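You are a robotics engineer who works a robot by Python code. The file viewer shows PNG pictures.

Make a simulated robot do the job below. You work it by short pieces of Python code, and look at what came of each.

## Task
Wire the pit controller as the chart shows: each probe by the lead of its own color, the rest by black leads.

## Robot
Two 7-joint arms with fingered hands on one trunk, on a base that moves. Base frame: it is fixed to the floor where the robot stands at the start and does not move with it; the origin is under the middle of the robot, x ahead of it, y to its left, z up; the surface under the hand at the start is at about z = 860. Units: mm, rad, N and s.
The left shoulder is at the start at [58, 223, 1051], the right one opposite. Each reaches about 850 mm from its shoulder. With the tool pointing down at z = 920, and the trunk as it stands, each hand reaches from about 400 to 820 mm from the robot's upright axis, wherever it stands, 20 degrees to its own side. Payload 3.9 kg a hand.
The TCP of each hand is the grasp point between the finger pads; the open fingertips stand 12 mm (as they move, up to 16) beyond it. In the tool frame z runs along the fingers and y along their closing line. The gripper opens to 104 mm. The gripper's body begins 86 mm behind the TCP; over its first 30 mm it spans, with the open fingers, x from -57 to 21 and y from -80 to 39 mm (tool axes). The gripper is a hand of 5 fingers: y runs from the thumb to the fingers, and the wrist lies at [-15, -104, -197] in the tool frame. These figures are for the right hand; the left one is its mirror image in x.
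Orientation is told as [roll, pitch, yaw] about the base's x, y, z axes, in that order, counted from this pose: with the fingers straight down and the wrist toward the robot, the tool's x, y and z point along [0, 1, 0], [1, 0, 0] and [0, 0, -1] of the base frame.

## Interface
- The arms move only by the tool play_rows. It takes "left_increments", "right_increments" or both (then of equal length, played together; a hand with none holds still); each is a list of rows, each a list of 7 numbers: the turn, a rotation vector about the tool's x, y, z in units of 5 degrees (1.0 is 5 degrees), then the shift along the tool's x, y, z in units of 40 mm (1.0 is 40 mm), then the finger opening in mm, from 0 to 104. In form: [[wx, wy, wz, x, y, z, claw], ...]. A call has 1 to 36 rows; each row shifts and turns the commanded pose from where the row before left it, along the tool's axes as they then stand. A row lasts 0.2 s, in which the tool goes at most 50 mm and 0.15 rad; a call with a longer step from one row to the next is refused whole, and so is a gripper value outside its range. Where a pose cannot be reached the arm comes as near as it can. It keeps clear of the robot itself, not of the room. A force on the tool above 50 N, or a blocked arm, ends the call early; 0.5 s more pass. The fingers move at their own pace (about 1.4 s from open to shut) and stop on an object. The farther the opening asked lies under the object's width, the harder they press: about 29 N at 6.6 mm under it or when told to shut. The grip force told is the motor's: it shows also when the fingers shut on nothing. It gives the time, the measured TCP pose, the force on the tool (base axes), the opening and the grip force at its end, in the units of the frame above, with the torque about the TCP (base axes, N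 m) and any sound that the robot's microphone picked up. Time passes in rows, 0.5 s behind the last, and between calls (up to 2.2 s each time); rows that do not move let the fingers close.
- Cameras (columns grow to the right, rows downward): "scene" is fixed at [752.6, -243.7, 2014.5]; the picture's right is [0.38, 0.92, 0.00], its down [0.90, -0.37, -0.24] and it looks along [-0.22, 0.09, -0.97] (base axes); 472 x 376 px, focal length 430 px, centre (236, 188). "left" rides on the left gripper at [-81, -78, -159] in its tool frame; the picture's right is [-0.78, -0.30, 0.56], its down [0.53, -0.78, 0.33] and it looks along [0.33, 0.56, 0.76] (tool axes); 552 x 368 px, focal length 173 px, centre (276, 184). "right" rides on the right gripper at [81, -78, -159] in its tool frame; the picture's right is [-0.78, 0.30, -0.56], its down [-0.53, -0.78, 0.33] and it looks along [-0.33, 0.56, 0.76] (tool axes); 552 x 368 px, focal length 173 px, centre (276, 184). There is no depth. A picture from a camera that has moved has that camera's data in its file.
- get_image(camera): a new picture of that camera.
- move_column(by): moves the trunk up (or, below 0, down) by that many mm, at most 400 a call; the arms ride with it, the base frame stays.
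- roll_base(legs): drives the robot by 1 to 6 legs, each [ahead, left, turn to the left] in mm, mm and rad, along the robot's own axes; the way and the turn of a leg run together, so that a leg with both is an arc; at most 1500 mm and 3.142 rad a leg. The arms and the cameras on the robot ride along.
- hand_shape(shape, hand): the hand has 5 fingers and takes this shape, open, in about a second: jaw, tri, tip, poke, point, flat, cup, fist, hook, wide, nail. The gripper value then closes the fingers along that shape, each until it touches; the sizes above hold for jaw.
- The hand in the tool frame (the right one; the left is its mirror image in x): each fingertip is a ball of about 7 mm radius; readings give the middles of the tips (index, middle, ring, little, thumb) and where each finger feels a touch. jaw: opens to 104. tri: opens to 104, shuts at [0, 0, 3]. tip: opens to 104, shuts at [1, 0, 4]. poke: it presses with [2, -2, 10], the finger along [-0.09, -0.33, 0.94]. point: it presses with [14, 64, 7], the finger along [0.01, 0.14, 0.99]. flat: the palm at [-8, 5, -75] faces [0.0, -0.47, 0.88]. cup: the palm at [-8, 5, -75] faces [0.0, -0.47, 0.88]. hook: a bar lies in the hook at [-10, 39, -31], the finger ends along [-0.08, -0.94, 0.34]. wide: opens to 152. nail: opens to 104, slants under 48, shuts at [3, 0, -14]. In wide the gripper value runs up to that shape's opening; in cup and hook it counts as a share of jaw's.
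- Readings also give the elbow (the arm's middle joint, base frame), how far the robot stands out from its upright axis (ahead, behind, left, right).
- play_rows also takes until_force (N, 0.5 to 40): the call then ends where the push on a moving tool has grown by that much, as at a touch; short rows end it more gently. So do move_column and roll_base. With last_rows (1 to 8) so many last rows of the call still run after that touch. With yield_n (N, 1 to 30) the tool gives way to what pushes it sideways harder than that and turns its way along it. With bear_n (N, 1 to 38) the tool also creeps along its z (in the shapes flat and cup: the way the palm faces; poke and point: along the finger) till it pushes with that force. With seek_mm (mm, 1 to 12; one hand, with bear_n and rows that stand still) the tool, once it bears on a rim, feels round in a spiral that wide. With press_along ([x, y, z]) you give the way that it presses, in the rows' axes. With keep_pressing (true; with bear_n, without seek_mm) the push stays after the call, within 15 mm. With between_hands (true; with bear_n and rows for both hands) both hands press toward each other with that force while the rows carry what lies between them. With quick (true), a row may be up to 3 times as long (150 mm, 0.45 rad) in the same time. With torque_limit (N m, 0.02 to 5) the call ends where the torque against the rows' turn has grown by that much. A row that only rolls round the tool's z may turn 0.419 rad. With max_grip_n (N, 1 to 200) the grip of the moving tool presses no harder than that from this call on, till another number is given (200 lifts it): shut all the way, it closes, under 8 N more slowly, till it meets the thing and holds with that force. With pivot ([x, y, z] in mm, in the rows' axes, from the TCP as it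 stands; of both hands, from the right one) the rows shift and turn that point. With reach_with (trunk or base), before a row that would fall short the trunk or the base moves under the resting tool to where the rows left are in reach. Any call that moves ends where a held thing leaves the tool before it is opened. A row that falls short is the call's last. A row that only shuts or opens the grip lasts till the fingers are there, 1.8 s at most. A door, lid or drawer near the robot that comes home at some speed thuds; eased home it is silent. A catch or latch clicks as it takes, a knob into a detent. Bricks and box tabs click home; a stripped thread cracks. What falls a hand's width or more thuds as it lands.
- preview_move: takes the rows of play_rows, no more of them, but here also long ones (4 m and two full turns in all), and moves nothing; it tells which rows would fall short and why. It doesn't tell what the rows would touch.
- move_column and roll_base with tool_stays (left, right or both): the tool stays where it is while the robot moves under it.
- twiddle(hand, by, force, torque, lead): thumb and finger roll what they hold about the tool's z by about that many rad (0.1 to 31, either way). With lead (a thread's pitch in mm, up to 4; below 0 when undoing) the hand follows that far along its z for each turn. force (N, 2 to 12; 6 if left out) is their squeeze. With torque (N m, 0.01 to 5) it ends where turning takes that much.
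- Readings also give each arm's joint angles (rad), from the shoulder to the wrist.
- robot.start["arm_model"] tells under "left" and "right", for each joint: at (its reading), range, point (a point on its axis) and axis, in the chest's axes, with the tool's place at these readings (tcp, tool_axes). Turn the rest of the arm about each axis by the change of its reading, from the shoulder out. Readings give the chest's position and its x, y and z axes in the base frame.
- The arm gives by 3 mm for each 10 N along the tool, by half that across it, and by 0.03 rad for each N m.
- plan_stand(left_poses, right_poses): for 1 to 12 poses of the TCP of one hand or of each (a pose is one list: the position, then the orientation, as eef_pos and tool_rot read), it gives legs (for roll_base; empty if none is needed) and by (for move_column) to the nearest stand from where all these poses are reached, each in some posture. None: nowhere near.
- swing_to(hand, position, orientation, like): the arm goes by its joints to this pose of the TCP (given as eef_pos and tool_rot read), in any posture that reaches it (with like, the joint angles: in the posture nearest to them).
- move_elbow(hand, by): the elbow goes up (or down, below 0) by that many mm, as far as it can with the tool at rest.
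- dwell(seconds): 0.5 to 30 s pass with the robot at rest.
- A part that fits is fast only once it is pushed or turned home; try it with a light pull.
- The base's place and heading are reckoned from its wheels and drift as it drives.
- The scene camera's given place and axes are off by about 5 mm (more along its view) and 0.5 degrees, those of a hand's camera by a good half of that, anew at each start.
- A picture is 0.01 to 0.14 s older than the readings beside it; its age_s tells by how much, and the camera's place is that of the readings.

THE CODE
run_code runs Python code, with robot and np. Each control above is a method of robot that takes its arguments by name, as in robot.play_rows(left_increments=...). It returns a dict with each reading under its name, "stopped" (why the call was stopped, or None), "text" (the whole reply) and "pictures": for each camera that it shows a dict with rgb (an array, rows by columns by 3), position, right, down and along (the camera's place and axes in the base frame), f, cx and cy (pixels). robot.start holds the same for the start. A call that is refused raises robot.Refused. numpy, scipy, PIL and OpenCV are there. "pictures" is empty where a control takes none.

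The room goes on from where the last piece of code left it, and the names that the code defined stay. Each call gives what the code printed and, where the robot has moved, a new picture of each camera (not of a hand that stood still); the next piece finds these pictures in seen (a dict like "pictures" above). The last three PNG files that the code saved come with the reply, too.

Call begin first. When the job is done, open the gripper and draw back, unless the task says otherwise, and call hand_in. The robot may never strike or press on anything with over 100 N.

Request:
begin()

```text
The code runs in /workdir/runs/start0.
time_s: 0.0
left_eef_pos: [517.9, 63.5, 1180.7]
left_tool_rot: [0.002, 0.002, 0.001]
left_ft_force: [-0.2, 0.2, -0.4]
left_ft_torque: [0.0, -0.02, 0.0]
left_gripper_width: 103.5
left_grasp_force: 0.0
left_shape: jaw
left_fingertips: [[-6.0, 57.9, 3.3], [11.3, 59.8, 3.4], [28.5, 60.1, 0.3], [43.8, 57.4, -18.9], [-0.2, -59.3, 2.4]]
left_joint angles: [2.117, 0.283, -0.986, 1.422, 1.208, -2.012, 0.979]
left_elbow: [346.6, 297.2, 1179.3]
right_eef_pos: [428.7, -264.4, 1191.6]
right_tool_rot: [0.001, 0.001, 0.001]
right_ft_force: [-0.3, 0.1, -0.2]
right_ft_torque: [0.0, -0.02, -0.02]
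right_gripper_width: 103.7
right_grasp_force: 0.0
right_shape: jaw
right_fingertips: [[6.2, 57.7, 3.7], [-10.5, 58.5, 3.7], [-28.0, 58.6, 0.0], [-42.8, 57.0, -19.0], [0.0, -59.2, 2.1]]
right_joint angles: [2.26, 0.895, -1.038, 1.754, -1.573, 2.012, -2.306]
right_elbow: [243.3, -468.0, 1167.9]
trunk travel left (down, up): [-175.0, 216.0]
robot x, y, heading: [-2.6, -2.2, -0.001]
stands out: [595.0, 424.0, 376.0, 547.0]
chest position: [19.8, -0.5, 1057.1]
chest axes: [[0.9857, 0.0002, -0.1684], [0.0, 1.0, 0.0011], [0.1684, -0.0011, 0.9857]]
at 0 s; pictures: scene, right, left
```

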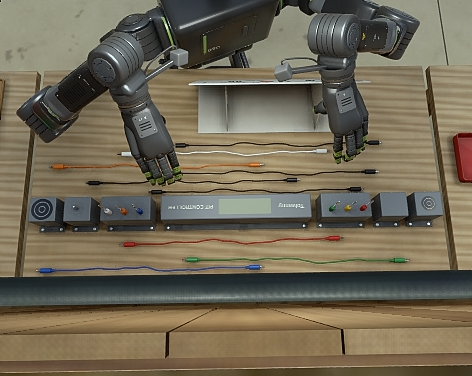

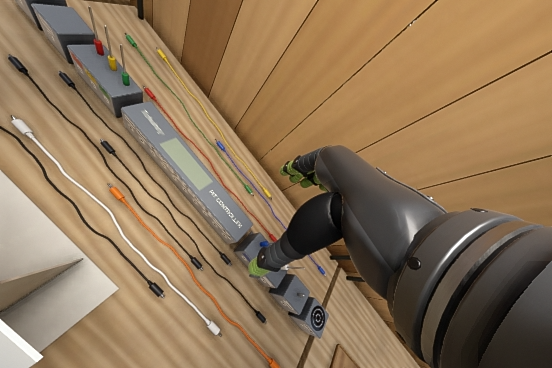

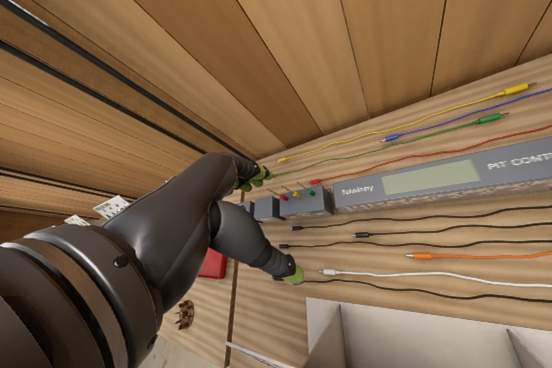

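```python
from PIL import Image
import numpy as np, cv2, json
print(robot.start.keys())
P=robot.start['pictures']
for k,v in P.items():
    print(k, {a:(np.round(b,4).tolist() if a!='rgb' and not isinstance(b,str) else None) for a,b in v.items()})
    im=Image.fromarray(v['rgb']); im.resize((im.width*3,im.height*3),Image.LANCZOS).save(f'{k}0.png')
print(json.dumps(robot.start['arm_model'],default=lambda o:np.array(o).tolist()))
```

```text
dict_keys(['stopped', 'text', 'time_s', 'left_eef_pos', 'left_tool_rot', 'left_ft_force', 'left_ft_torque', 'left_gripper_width', 'left_grasp_force', 'left_shape', 'left_fingertips', 'left_joint angles', 'left_elbow', 'right_eef_pos', 'right_tool_rot', 'right_ft_force', 'right_ft_torque', 'right_gripper_width', 'right_grasp_force', 'right_shape', 'right_fingertips', 'right_joint angles', 'right_elbow', 'trunk travel left (down, up)', 'robot x, y, heading', 'stands out', 'chest position', 'chest axes', 'pictures', 'arm_model'])
scene {'position': [752.6, -243.7, 2014.5], 'right': [0.3815, 0.9244, 0.0], 'down': [0.8974, -0.3704, -0.2397], 'along': [-0.2216, 0.0915, -0.9708], 'f': 429.5, 'cx': 236.0, 'cy': 188.0, 'age_s': 0.024, 'rgb': None}
right {'position': [352.3, -183.2, 1352.2], 'right': [0.2974, -0.7764, 0.5558], 'down': [-0.7773, -0.5348, -0.3312], 'along': [0.5543, -0.3334, -0.7626], 'f': 172.8, 'cx': 276.0, 'cy': 184.0, 'age_s': 0.033, 'rgb': None}
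left {'position': [441.6, -17.6, 1339.1], 'right': [-0.298, -0.7759, -0.556], 'down': [-0.7778, 0.5351, -0.3299], 'along': [0.5534, 0.3341, -0.7629], 'f': 172.8, 'cx': 276.0, 'cy': 184.0, 'age_s': 0.026, 'rgb': None}
{"left": {"at": [2.11708, 0.28344, -0.98698, 1.42192, 1.20829, -2.01202, 0.97965], "range": [[-1.15192, 2.96706], [-0.40143, 2.56563], [-2.56563, 2.56563], [0.03491, 2.51327], [-2.86234, 2.86234], [-2.00713, 2.00713], [-3.00197, 3.00197]], "point": [[37.9, 154.7, 0.2], [37.9, 224.2, 0.1], [118.5, 251.7, 49.3], [304.6, 299.9, 175.8], [324.4, 235.2, 247.9], [331.5, 81.0, 383.7], [371.5, 81.0, 346.0]], "axis": [[-0.0002, -1.0, 0.0011], [-0.5211, 0.001, 0.8535], [-0.8195, -0.28, -0.5], [0.5662, -0.53, -0.6312], [-0.0342, 0.75, -0.6605], [-0.5692, -0.5579, -0.604], [-0.7282, 0.001, 0.6854]], "slides": [false, false, false, false, false, false, false], "tcp": [467.7, 65.8, 207.0], "tool_axes": [[0.0002, 1.0, -0.0012], [0.9856, 0.0001, 0.1691], [0.1691, -0.0012, -0.9856]]}, "right": {"at": [2.2595, 0.8957, -1.03899, 1.75318, -1.57202, 2.01149, -2.30558], "range": [[-1.15192, 2.96706], [-0.40143, 2.56563], [-2.56563, 2.56563], [0.03491, 2.51327], [-2.86234, 2.86234], [-2.00713, 2.00713], [-3.00197, 3.00197]], "point": [[37.9, -152.4, 0.5], [37.8, -221.9, 0.6], [85.2, -298.6, 39.8], [199.5, -466.8, 147.7], [219.9, -415.1, 229.4], [241.5, -276.9, 380.1], [281.6, -277.0, 342.5]], "axis": [[-0.0002, -1.0, 0.0011], [0.637, -0.0009, -0.7708], [0.4816, -0.7803, 0.399], [-0.8542, -0.3163, 0.4126], [0.1051, 0.6721, 0.7329], [-0.508, 0.6699, -0.5414], [0.7284, -0.0014, -0.6852]], "slides": [false, false, false, false, false, false, false], "tcp": [377.9, -262.2, 203.4], "tool_axes": [[0.0005, 1.0, -0.0016], [0.9856, -0.0003, 0.1693], [0.1693, -0.0016, -0.9856]]}}
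at 0 s; pictures: scene0.png, right0.png, left0.png
```

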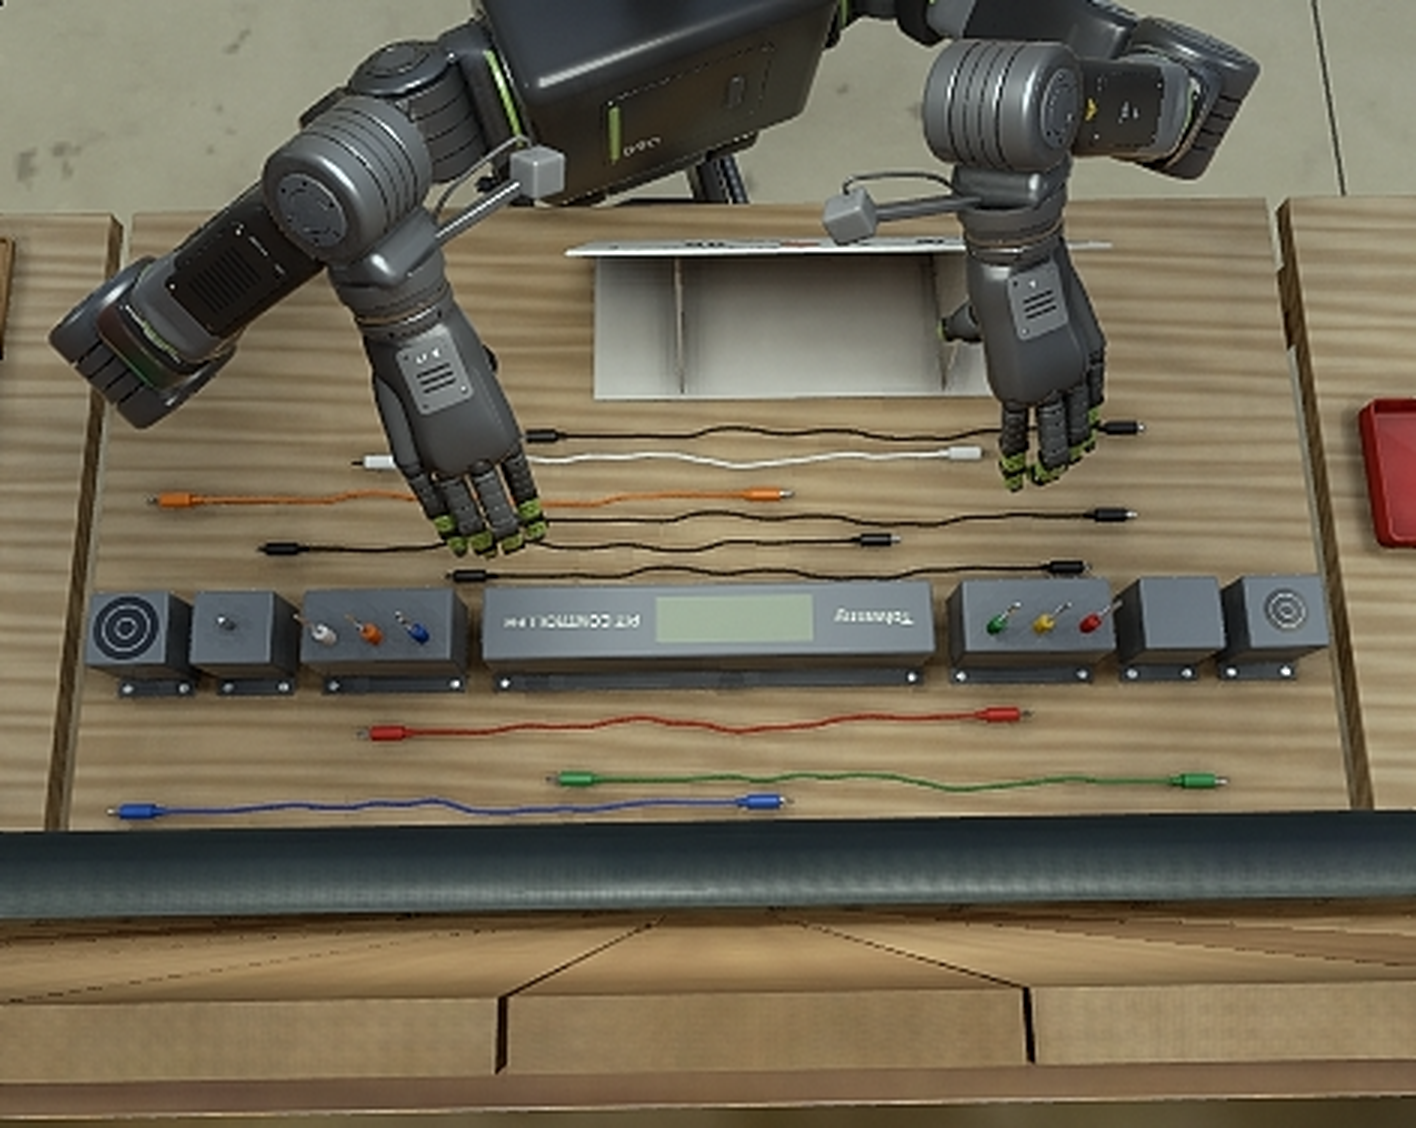

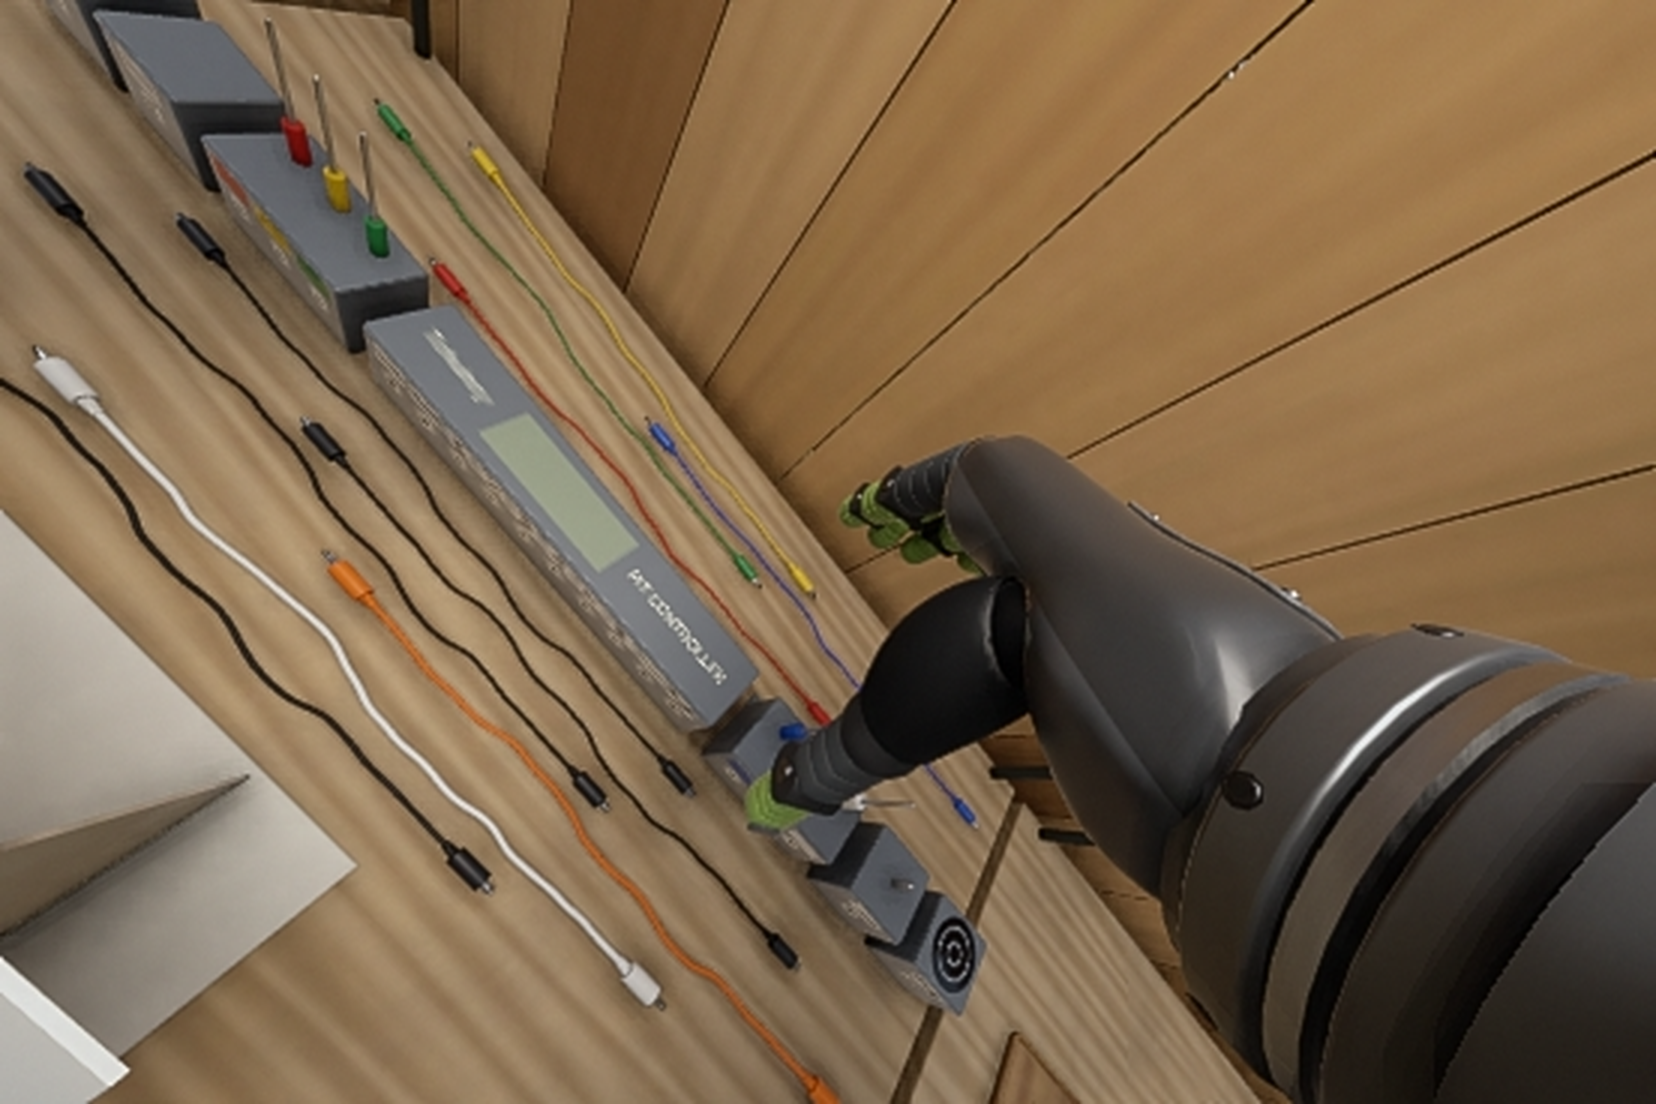

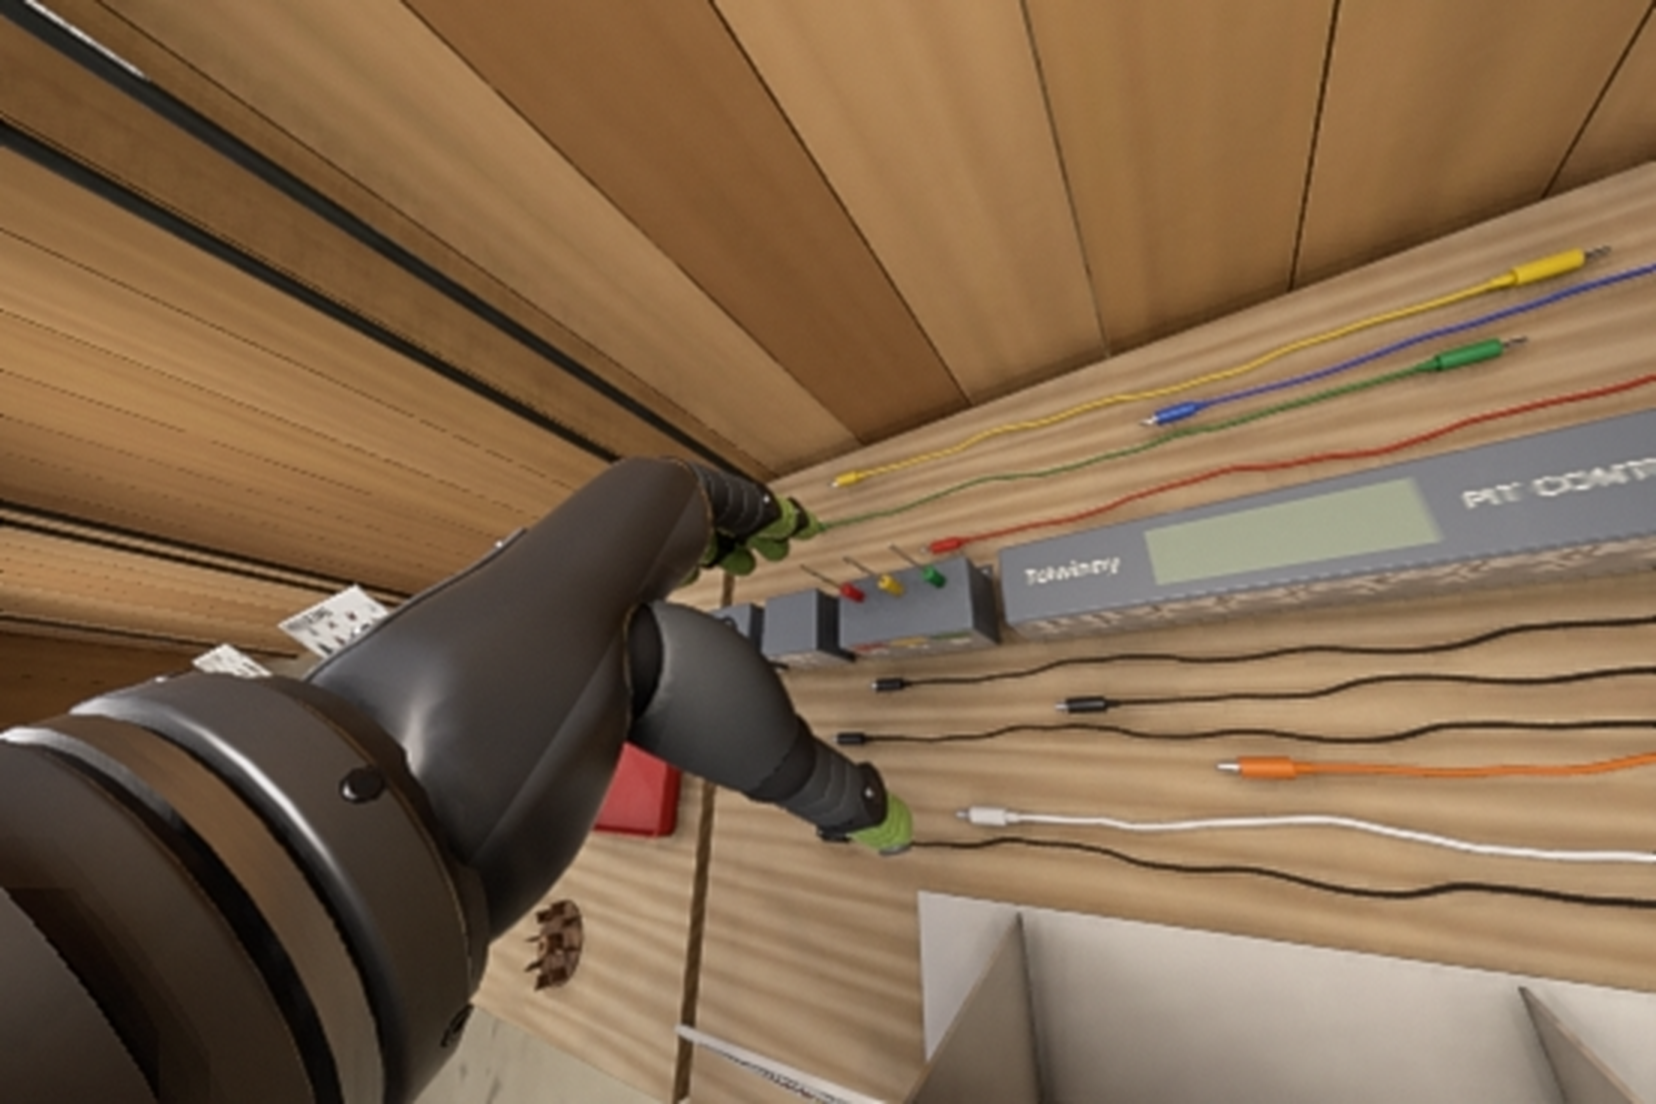

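```python
from scipy.spatial.transform import Rotation as Rot
import time
np.set_printoptions(precision=2,suppress=True,linewidth=160)
R0=np.array([[0,1,0],[1,0,0],[0,0,-1.]]).T
def rpy2R(r): return Rot.from_euler('xyz',r).as_matrix()@R0
def R2rpy(R): return Rot.from_matrix(R@R0.T).as_euler('xyz')
def ray(c,u,v):
    d=np.array(c['along'])+(u-c['cx'])/c['f']*np.array(c['right'])+(v-c['cy'])/c['f']*np.array(c['down'])
    return np.array(c['position'],float),d/np.linalg.norm(d)
def onz(c,u,v,z):
    o,d=ray(c,u,v); return o+d*(z-o[2])/d[2]
def proj(c,p):
    q=np.asarray(p,float)-np.array(c['position']); z=q@np.array(c['along'])
    return np.stack([c['cx']+c['f']*(q@np.array(c['right']))/z, c['cy']+c['f']*(q@np.array(c['down']))/z],-1)
def tri(obs):
    A=np.zeros((3,3));b=np.zeros(3);L=[]
    for c,u,v in obs:
        o,d=ray(c,u,v);M=np.eye(3)-np.outer(d,d);A+=M;b+=M@o;L.append((M,o))
    p=np.linalg.solve(A,b)
    return p,[float(np.linalg.norm(M@(p-o))) for M,o in L]
S=P['scene']
for n,(u,v,z) in dict(benchFL=(1265/3,198/3,860),benchFR=(135/3,213/3,860),benchBL=(1350/3,810/3,860),benchBR=(75/3,825/3,860),baseBR=(595/3,398/3,860),baseBL=(990/3,396/3,860)).items():
    print(n,onz(S,u,v,z))
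print('ctrl corner TL front',tri([(S,932/3,581/3),(P['right'],365/3,325/3),(P['left'],1005/3,628/3)]))
print('ctrl corner TL back',tri([(S,935/3,653/3),(P['right'],455/3,306/3),(P['left'],1000/3,551/3)]))
print('ctrl corner TR front',tri([(S,484/3,588/3),(P['right'],706/3,728/3)]))
print('ctrl corner TR back',tri([(S,483/3,659/3),(P['right'],757/3,674/3)]))
print('chart top R',tri([(S,567/3,254/3),(P['right'],128/3,1072/3)]))
print('chart top L',tri([(S,1110/3,246/3),(P['left'],678/3,1030/3)]))
print('white plug L',tri([(S,965/3,453/3),(P['right'],65/3,380/3),(P['left'],987/3,817/3)]))
print('orange plug L',tri([(S,765/3,494/3),(P['right'],350/3,580/3),(P['left'],1267/3,768/3)]))
print('green plug R',tri([(S,577/3,779/3),(P['right'],746/3,568/3),(P['left'],1470/3,354/3)]))
```

```text
benchFL [354.1  518.94 860.  ]
benchFR [ -57.92 -522.52  860.  ]
benchBL [911.39 302.99 860.  ]
benchBR [ 495.23 -739.38  860.  ]
baseBR [ 297.31 -172.27  860.  ]
baseBL [439.12 176.68 860.  ]
ctrl corner TL front (array([588.82,  40.52, 923.19]), [7.43203451644862, 6.075997694166659, 7.4511507020921925])
ctrl corner TL back (array([647.93,  14.44, 924.84]), [6.086039832852767, 6.462628299618614, 6.239489366113851])
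ctrl corner TR front (array([ 447.54, -328.47,  915.54]), [1.1025700836377825, 1.102570083637825])
ctrl corner TR back (array([ 507.46, -350.28,  920.94]), [1.092758021237632, 1.0927580212376922])
chart top R (array([ 256.86, -158.76, 1070.55]), [2.797326820404097, 2.7973268204040833])
chart top L (array([ 430.45,  218.19, 1129.98]), [7.88525893121333, 7.885258931213269])
white plug L (array([475.7 , 138.64, 862.55]), [10.585796492990243, 5.570954044066051, 7.176687240075429])
orange plug L (array([440.72, -53.14, 855.05]), [7.4709673560907435, 6.345438684639764, 7.254278506290075])
green plug R (array([ 623.16, -315.97,  860.74]), [3.3273090773201037, 5.694284362533194, 7.832960453134153])
at 0 s; pictures: none, as the robot has not moved
```

```python
ST={'r':robot.start}
last=dict(robot.start)
def upd(r):
    for k,v in r.items():
        if k!='pictures': last[k]=v
    return r
def pose(h): return np.array(last[h+'_eef_pos'],float), rpy2R(last[h+'_tool_rot'])
TH=np.radians(-21.6)
def setB(th):
    global TH,RB
    TH=th; RB=Rot.from_euler('z',TH).as_matrix()   # bench->base
setB(TH)
def B(p): return RB@np.asarray(p,float)
def toB(p): return np.asarray(p,float)@RB
GRIP={'left':104,'right':104}
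def mkrows(p0,Ra,p1,Rb,g,step=40,astep=0.12,n=None):
    w=Rot.from_matrix(Ra.T@Rb).as_rotvec(); d=np.asarray(p1,float)-p0
    if n is None: n=max(1,int(np.ceil(np.linalg.norm(d)/step)),int(np.ceil(np.linalg.norm(w)/astep)))
    rows=[];R=Ra.copy()
    for i in range(n):
        rows.append(list(w/n/np.radians(5))+list(R.T@d/n/40)+[g])
        R=R@Rot.from_rotvec(w/n).as_matrix()
    return [[float(x) for x in r] for r in rows]
def status(h,r=None):
    p,R=pose(h)
    print(h,'t=%.1f'%last['time_s'],'B',toB(p),'rpyB',np.degrees(R2rpy(RB.T@R)),'F',toB(last[h+'_ft_force']),'w',last[h+'_gripper_width'],'gf',last[h+'_grasp_force'],'stop:',last['stopped'])
def up(im,s): 
    im=Image.fromarray(im); return im.resize((int(im.width*s),int(im.height*s)),Image.LANCZOS)
def view(c,target,f=600,W=1200,H=800,upv=(0,0,1)):
    # virtual pinhole view from the same camera centre
    o=np.array(c['position'],float); a=np.asarray(target,float)-o; a/=np.linalg.norm(a)
    r=np.cross(a,upv); r/=np.linalg.norm(r); d=np.cross(a,r)
    uu,vv=np.meshgrid((np.arange(W)+.5-W/2)/f,(np.arange(H)+.5-H/2)/f)
    D=a+uu[...,None]*r+vv[...,None]*d
    z=D@np.array(c['along']); z=np.where(z<1e-3,1e-3,z)
    mx=c['cx']+c['f']*(D@np.array(c['right']))/z-.5; my=c['cy']+c['f']*(D@np.array(c['down']))/z-.5
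    im=cv2.remap(c['rgb'],mx.astype(np.float32),my.astype(np.float32),cv2.INTER_CUBIC)
    return dict(rgb=im,position=o,along=a,right=r,down=d,f=f,cx=W/2,cy=H/2)
def plane(c,o,ex,ey,xr,yr,s):
    # resample on a plane: o + x*ex + y*ey ; image col ~ x, row ~ y
    xs=xr[0]+(np.arange(int((xr[1]-xr[0])*s))+.5)/s; ys=yr[0]+(np.arange(int((yr[1]-yr[0])*s))+.5)/s
    X,Y=np.meshgrid(xs,ys); Pw=np.asarray(o,float)+X[...,None]*np.asarray(ex,float)+Y[...,None]*np.asarray(ey,float)
    m=proj(c,Pw)-.5
    bad=((Pw-np.array(c['position']))@np.array(c['along']))<1
    m[bad]=-10
    return cv2.remap(c['rgb'],m[...,0].astype(np.float32),m[...,1].astype(np.float32),cv2.INTER_CUBIC)
def top(c,z,ur,vr,s,grid=50):
    im=plane(c,B([0,0,z]),B([0,-1,0]),B([-1,0,0]),(-vr[1],-vr[0]),(-ur[1],-ur[0]),s).copy()
    if grid:
        for v in range(int(np.ceil(vr[0]/grid))*grid,int(vr[1])+1,grid):
            x=int((vr[1]-v)*s); cv2.line(im,(x,0),(x,10),(255,255,0),1); cv2.putText(im,str(v),(x-12,22),0,0.4,(255,255,0),1)
        for u in range(int(np.ceil(ur[0]/grid))*grid,int(ur[1])+1,grid):
            y=int((ur[1]-u)*s); cv2.line(im,(0,y),(10,y),(255,255,0),1); cv2.putText(im,str(u),(12,y+4),0,0.4,(255,255,0),1)
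    return im
def save(im,n): Image.fromarray(im).save(n+'.png')
for k in ['scene','right','left']:
    save(top(P[k],865,(100,850),(-550,650),1.2),'top_'+k)
```

```text
at 0 s; pictures: top_scene.png, top_right.png, top_left.png
```

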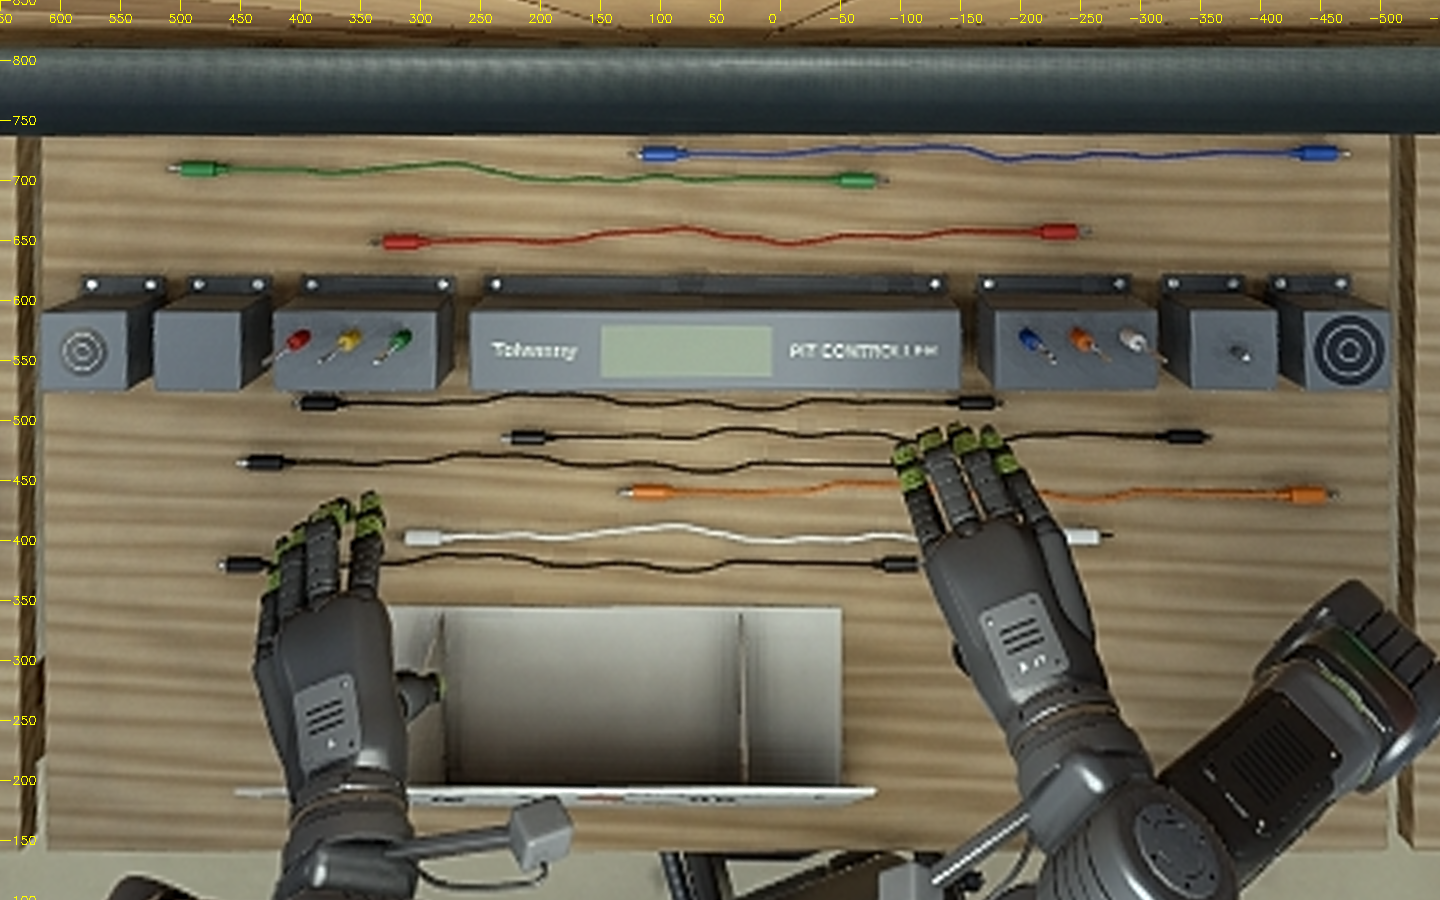

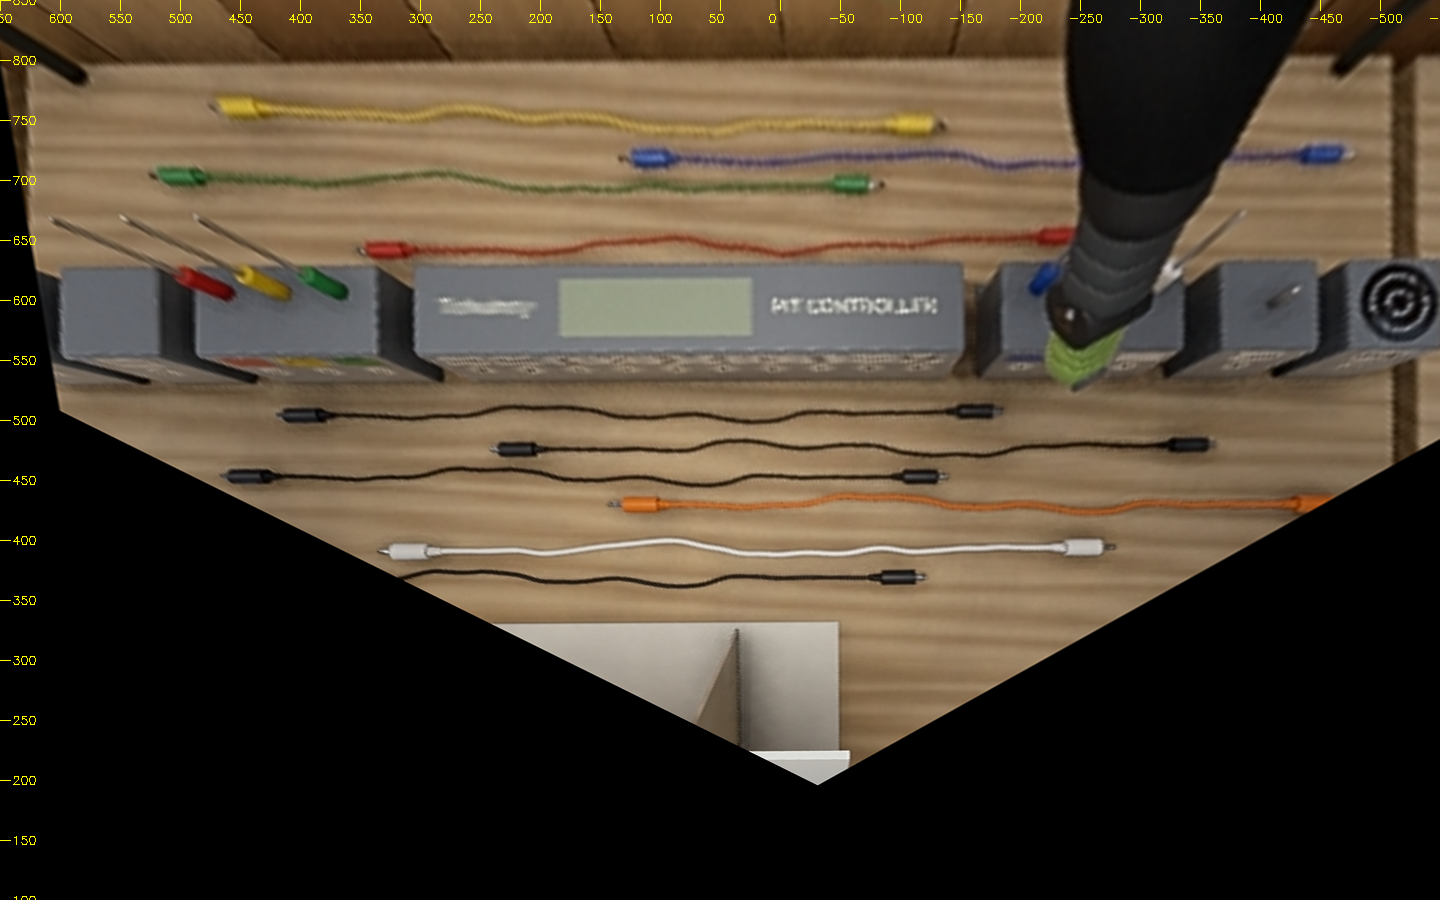

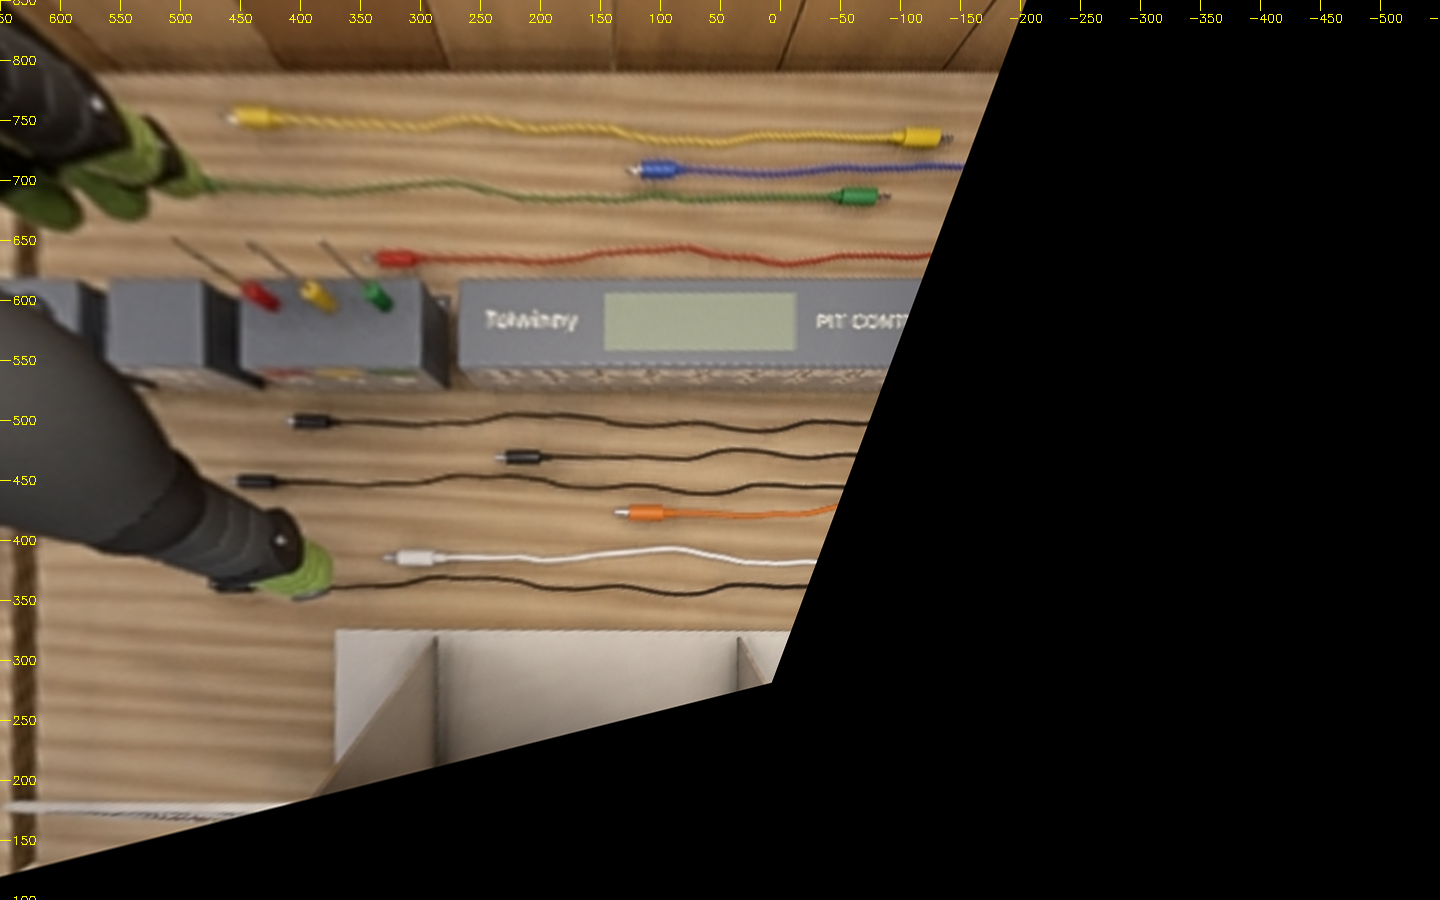

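```python
r=upd(robot.move_column(by=130)); print(r['text'])
r=upd(robot.roll_base(legs=[[-250,0,0]],until_force=10)); print(r['text'])
```

```text
time_s: 2.2
left_eef_pos: [519.3, 62.6, 1308.9]
left_tool_rot: [0.002, 0.002, 0.001]
left_ft_force: [0.4, 0.6, 0.1]
left_ft_torque: [0.0, 0.0, -0.01]
left_gripper_width: 103.5
left_grasp_force: 0.1
left_shape: jaw
left_fingertips: [[-6.0, 57.9, 3.3], [11.3, 59.8, 3.4], [28.5, 60.1, 0.3], [43.8, 57.4, -18.9], [-0.2, -59.3, 2.4]]
left_joint angles: [1.881, 0.206, -0.88, 1.299, 1.011, -2.011, 0.838]
left_elbow: [326.1, 274.6, 1291.7]
right_eef_pos: [430.5, -264.4, 1320.6]
right_tool_rot: [-0.001, -0.001, 0.001]
right_ft_force: [-0.5, 0.4, 0.0]
right_ft_torque: [0.02, 0.0, 0.01]
right_gripper_width: 103.7
right_grasp_force: 0.1
right_shape: jaw
right_fingertips: [[6.2, 57.7, 3.7], [-10.5, 58.5, 3.7], [-28.0, 58.6, 0.0], [-42.8, 57.0, -19.0], [0.0, -59.2, 2.1]]
right_joint angles: [2.014, 0.838, -0.984, 1.676, -1.696, 1.991, -2.379]
right_elbow: [226.8, -454.4, 1293.6]
trunk travel left (down, up): [-305.0, 86.0]
robot x, y, heading: [-2.6, -2.2, -0.001]
stands out: [596.0, 364.0, 352.0, 536.0]
chest position: [-19.4, -0.7, 1190.3]
chest axes: [[0.9995, 0.0, -0.0301], [0.0, 1.0, 0.0012], [0.0301, -0.0012, 0.9995]]
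time_s: 7.8
left_eef_pos: [267.2, 59.8, 1309.1]
left_tool_rot: [0.002, 0.0, -0.001]
left_ft_force: [0.1, -1.0, -0.6]
left_ft_torque: [-0.01, 0.04, 0.0]
left_gripper_width: 103.5
left_grasp_force: 0.0
left_shape: jaw
left_fingertips: [[-6.0, 57.9, 3.3], [11.3, 59.8, 3.4], [28.5, 60.1, 0.3], [43.8, 57.4, -18.9], [-0.2, -59.3, 2.4]]
left_joint angles: [1.883, 0.206, -0.881, 1.297, 1.011, -2.011, 0.836]
left_elbow: [75.5, 274.3, 1294.2]
right_eef_pos: [176.6, -268.1, 1320.9]
right_tool_rot: [-0.001, -0.001, -0.001]
right_ft_force: [-0.3, -0.5, -0.1]
right_ft_torque: [0.0, 0.04, 0.01]
right_gripper_width: 103.7
right_grasp_force: 0.1
right_shape: jaw
right_fingertips: [[6.2, 57.7, 3.7], [-10.5, 58.5, 3.7], [-28.0, 58.6, 0.0], [-42.8, 57.0, -19.0], [0.0, -59.2, 2.1]]
right_joint angles: [2.014, 0.838, -0.984, 1.674, -1.696, 1.991, -2.381]
right_elbow: [-28.1, -457.9, 1295.4]
trunk travel left (down, up): [-305.0, 86.0]
robot x, y, heading: [-253.0, 0.6, -0.0]
stands out: [595.0, 364.0, 352.0, 536.0]
chest position: [-271.8, -2.6, 1191.0]
chest axes: [[0.9996, -0.0018, -0.0297], [0.0019, 1.0, 0.0011], [0.0297, -0.0012, 0.9996]]
at 8 s; pictures: scene, right, left
```

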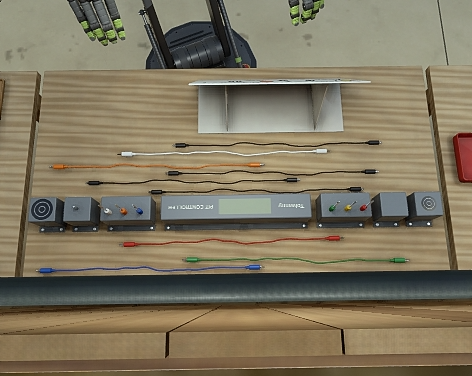

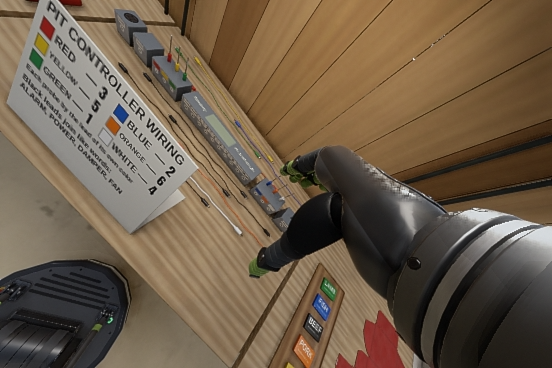

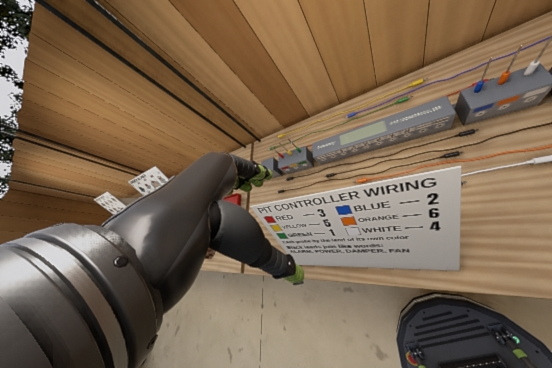

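```python
P1=dict(seen)
S1=P1['scene']
a=view(P1['right'],B([240,150,1000]),f=900,W=1300,H=800); save(a['rgb'],'a')
b=view(P1['left'],B([240,150,1000]),f=700,W=1300,H=800); save(b['rgb'],'b')
def front(c,u,vr,zr,s,grid=50):
    im=plane(c,B([u,0,0]),B([0,-1,0]),[0,0,-1],(-vr[1],-vr[0]),(-zr[1],-zr[0]),s).copy()
    if grid:
        for v in range(int(np.ceil(vr[0]/grid))*grid,int(vr[1])+1,grid):
            x=int((vr[1]-v)*s); cv2.line(im,(x,0),(x,10),(255,255,0),1); cv2.putText(im,str(v),(x-12,22),0,0.4,(255,255,0),1)
        for u in range(int(np.ceil(zr[0]/10))*10,int(zr[1])+1,10):
            y=int((zr[1]-u)*s); cv2.line(im,(0,y),(10,y),(255,255,0),1); cv2.putText(im,str(u),(12,y+4),0,0.4,(255,255,0),1)
    return im
save(np.vstack([front(P1[k],530,(-520,620),(830,960),1.5) for k in ['left','right']]),'c')
```

```text
at 8 s; pictures: a.png, b.png, c.png
```

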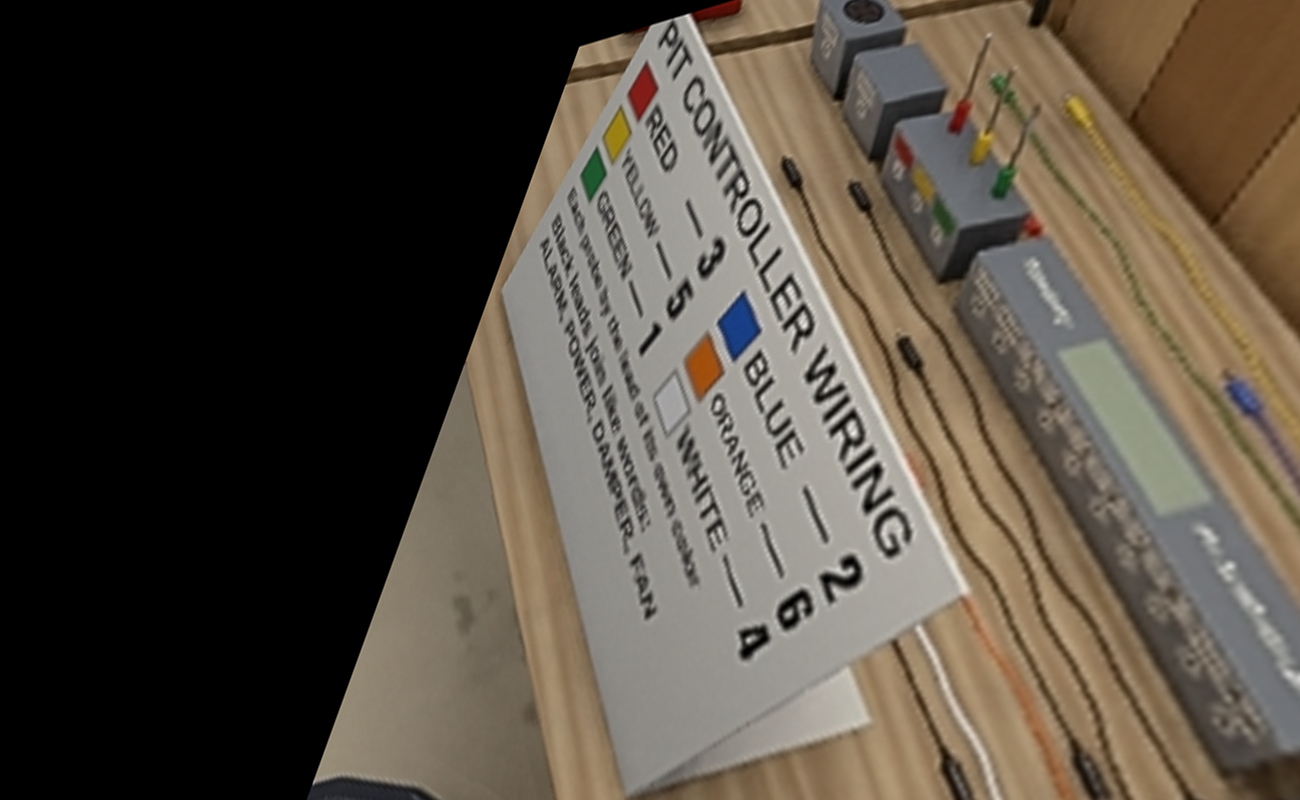

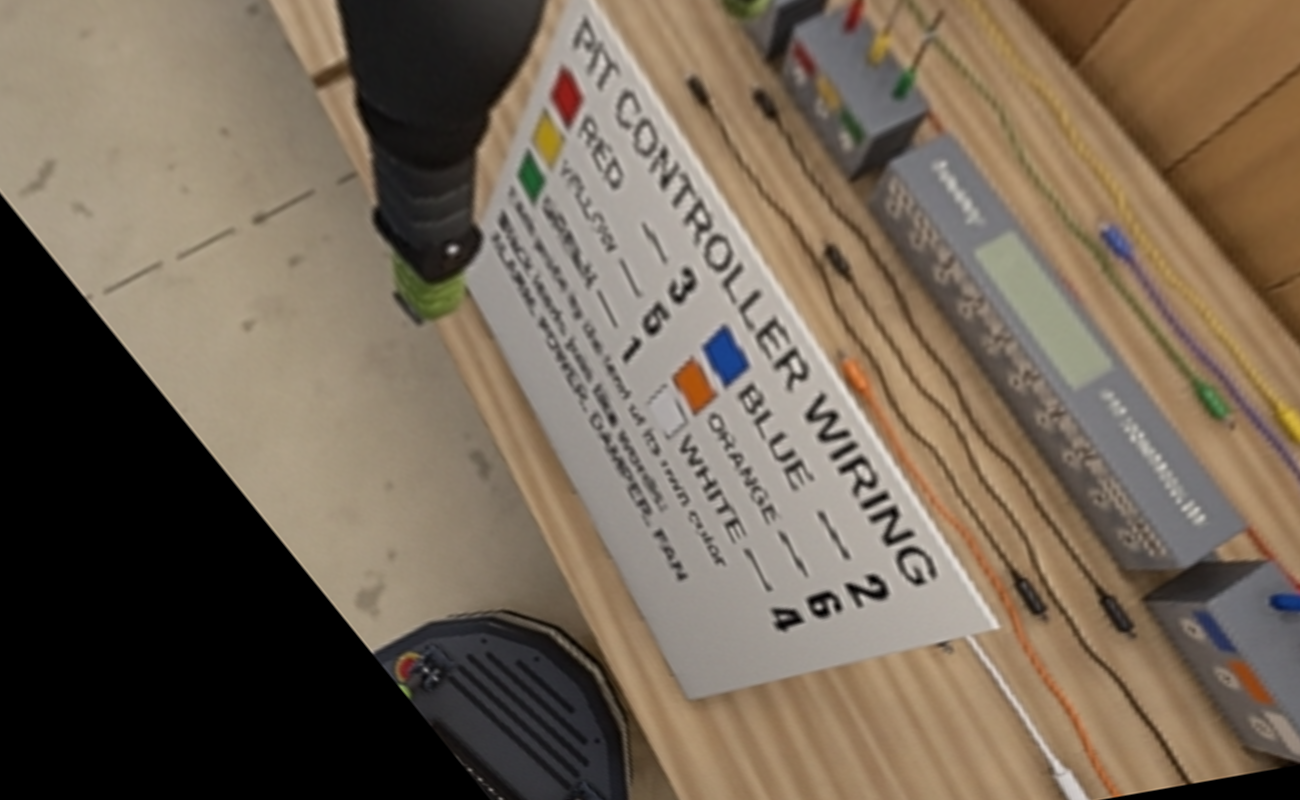

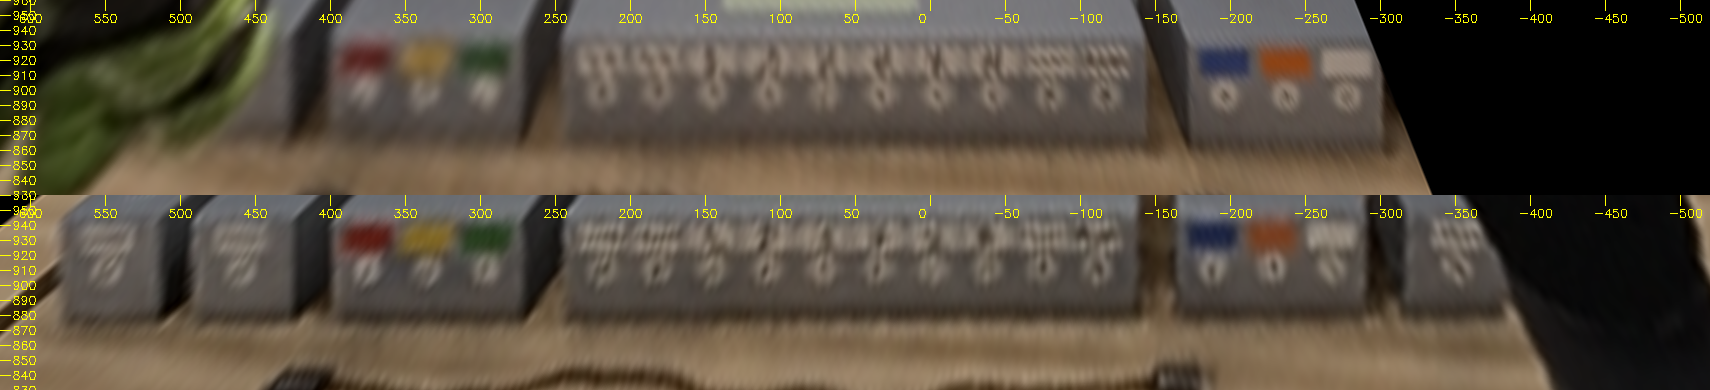

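```python
def grip(h,g,n=1,**k):
    GRIP[h]=g
    return upd(robot.play_rows(**{h+'_increments':[[0,0,0,0,0,0,g]]*n},**k))
for sh in ['tri','nail','tip']:
    r=upd(robot.hand_shape(shape=sh,hand='right')); print(sh,r['right_gripper_width'],r['right_fingertips'])
    for g in [40,25,12]:
        r=grip('right',g); print(sh,g,r['right_gripper_width'],r['right_fingertips'])
    pic=robot.get_image(camera='right')['pictures']['right']
    save(np.array(up(pic['rgb'],2)),'sh_'+sh)
```

```text
tri 102.1 [[7.9, 57.7, 2.4], [-9.0, 59.3, 3.8], [-24.5, -6.7, -49.0], [-37.9, -8.8, -56.0], [0.0, -59.2, 2.1]]
tri 40 40.5 [[9.5, 26.8, 4.1], [-8.7, 26.2, 4.3], [-24.8, -7.4, -54.6], [-36.1, -7.8, -61.4], [-0.6, -27.9, 3.5]]
tri 25 24.9 [[8.5, 17.6, 3.6], [-9.0, 17.5, 2.8], [-24.8, -7.4, -54.6], [-36.1, -7.8, -61.4], [0.0, -18.3, 2.1]]
tri 12 13.6 [[8.9, 13.4, 3.8], [-8.7, 12.9, 3.4], [-24.8, -7.4, -54.6], [-36.1, -7.8, -61.4], [0.1, -14.5, 2.3]]
nail 97.2 [[0.9, 57.0, 3.4], [-8.7, -4.6, -43.8], [-24.8, -7.4, -54.6], [-36.1, -7.8, -61.4], [-0.1, -58.3, 2.2]]
nail 40 41.4 [[1.2, 27.8, -13.2], [-8.6, -4.6, -46.9], [-24.8, -7.4, -54.6], [-36.1, -7.8, -61.4], [0.7, -27.9, -14.9]]
nail 25 25.6 [[1.9, 19.1, -14.9], [-8.6, -4.6, -46.9], [-24.8, -7.4, -54.6], [-36.1, -7.8, -61.4], [1.0, -21.5, -14.2]]
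nail 12 12.7 [[4.3, 12.8, -13.3], [-8.6, -4.6, -46.9], [-24.8, -7.4, -54.6], [-36.1, -7.8, -61.4], [4.2, -12.9, -15.9]]
tip 96.6 [[0.1, 55.9, 2.8], [-8.6, -4.6, -46.9], [-24.8, -7.4, -54.6], [-37.1, -8.9, -62.0], [1.2, -57.8, 2.6]]
tip 40 40.2 [[0.4, 25.4, 3.9], [-8.6, -4.6, -46.9], [-24.8, -7.4, -54.6], [-36.3, -9.1, -62.1], [-0.2, -29.4, 2.5]]
tip 25 24.2 [[0.3, 19.1, 3.3], [-8.6, -4.6, -46.9], [-24.8, -7.4, -54.6], [-36.6, -8.1, -61.6], [-0.4, -20.4, 3.1]]
tip 12 9.5 [[1.1, 10.3, 4.4], [-8.6, -4.6, -46.9], [-24.8, -7.4, -54.6], [-37.0, -7.5, -62.7], [0.0, -12.9, 3.4]]
at 24 s; pictures: scene, right, sh_tri.png, sh_nail.png, sh_tip.png
```

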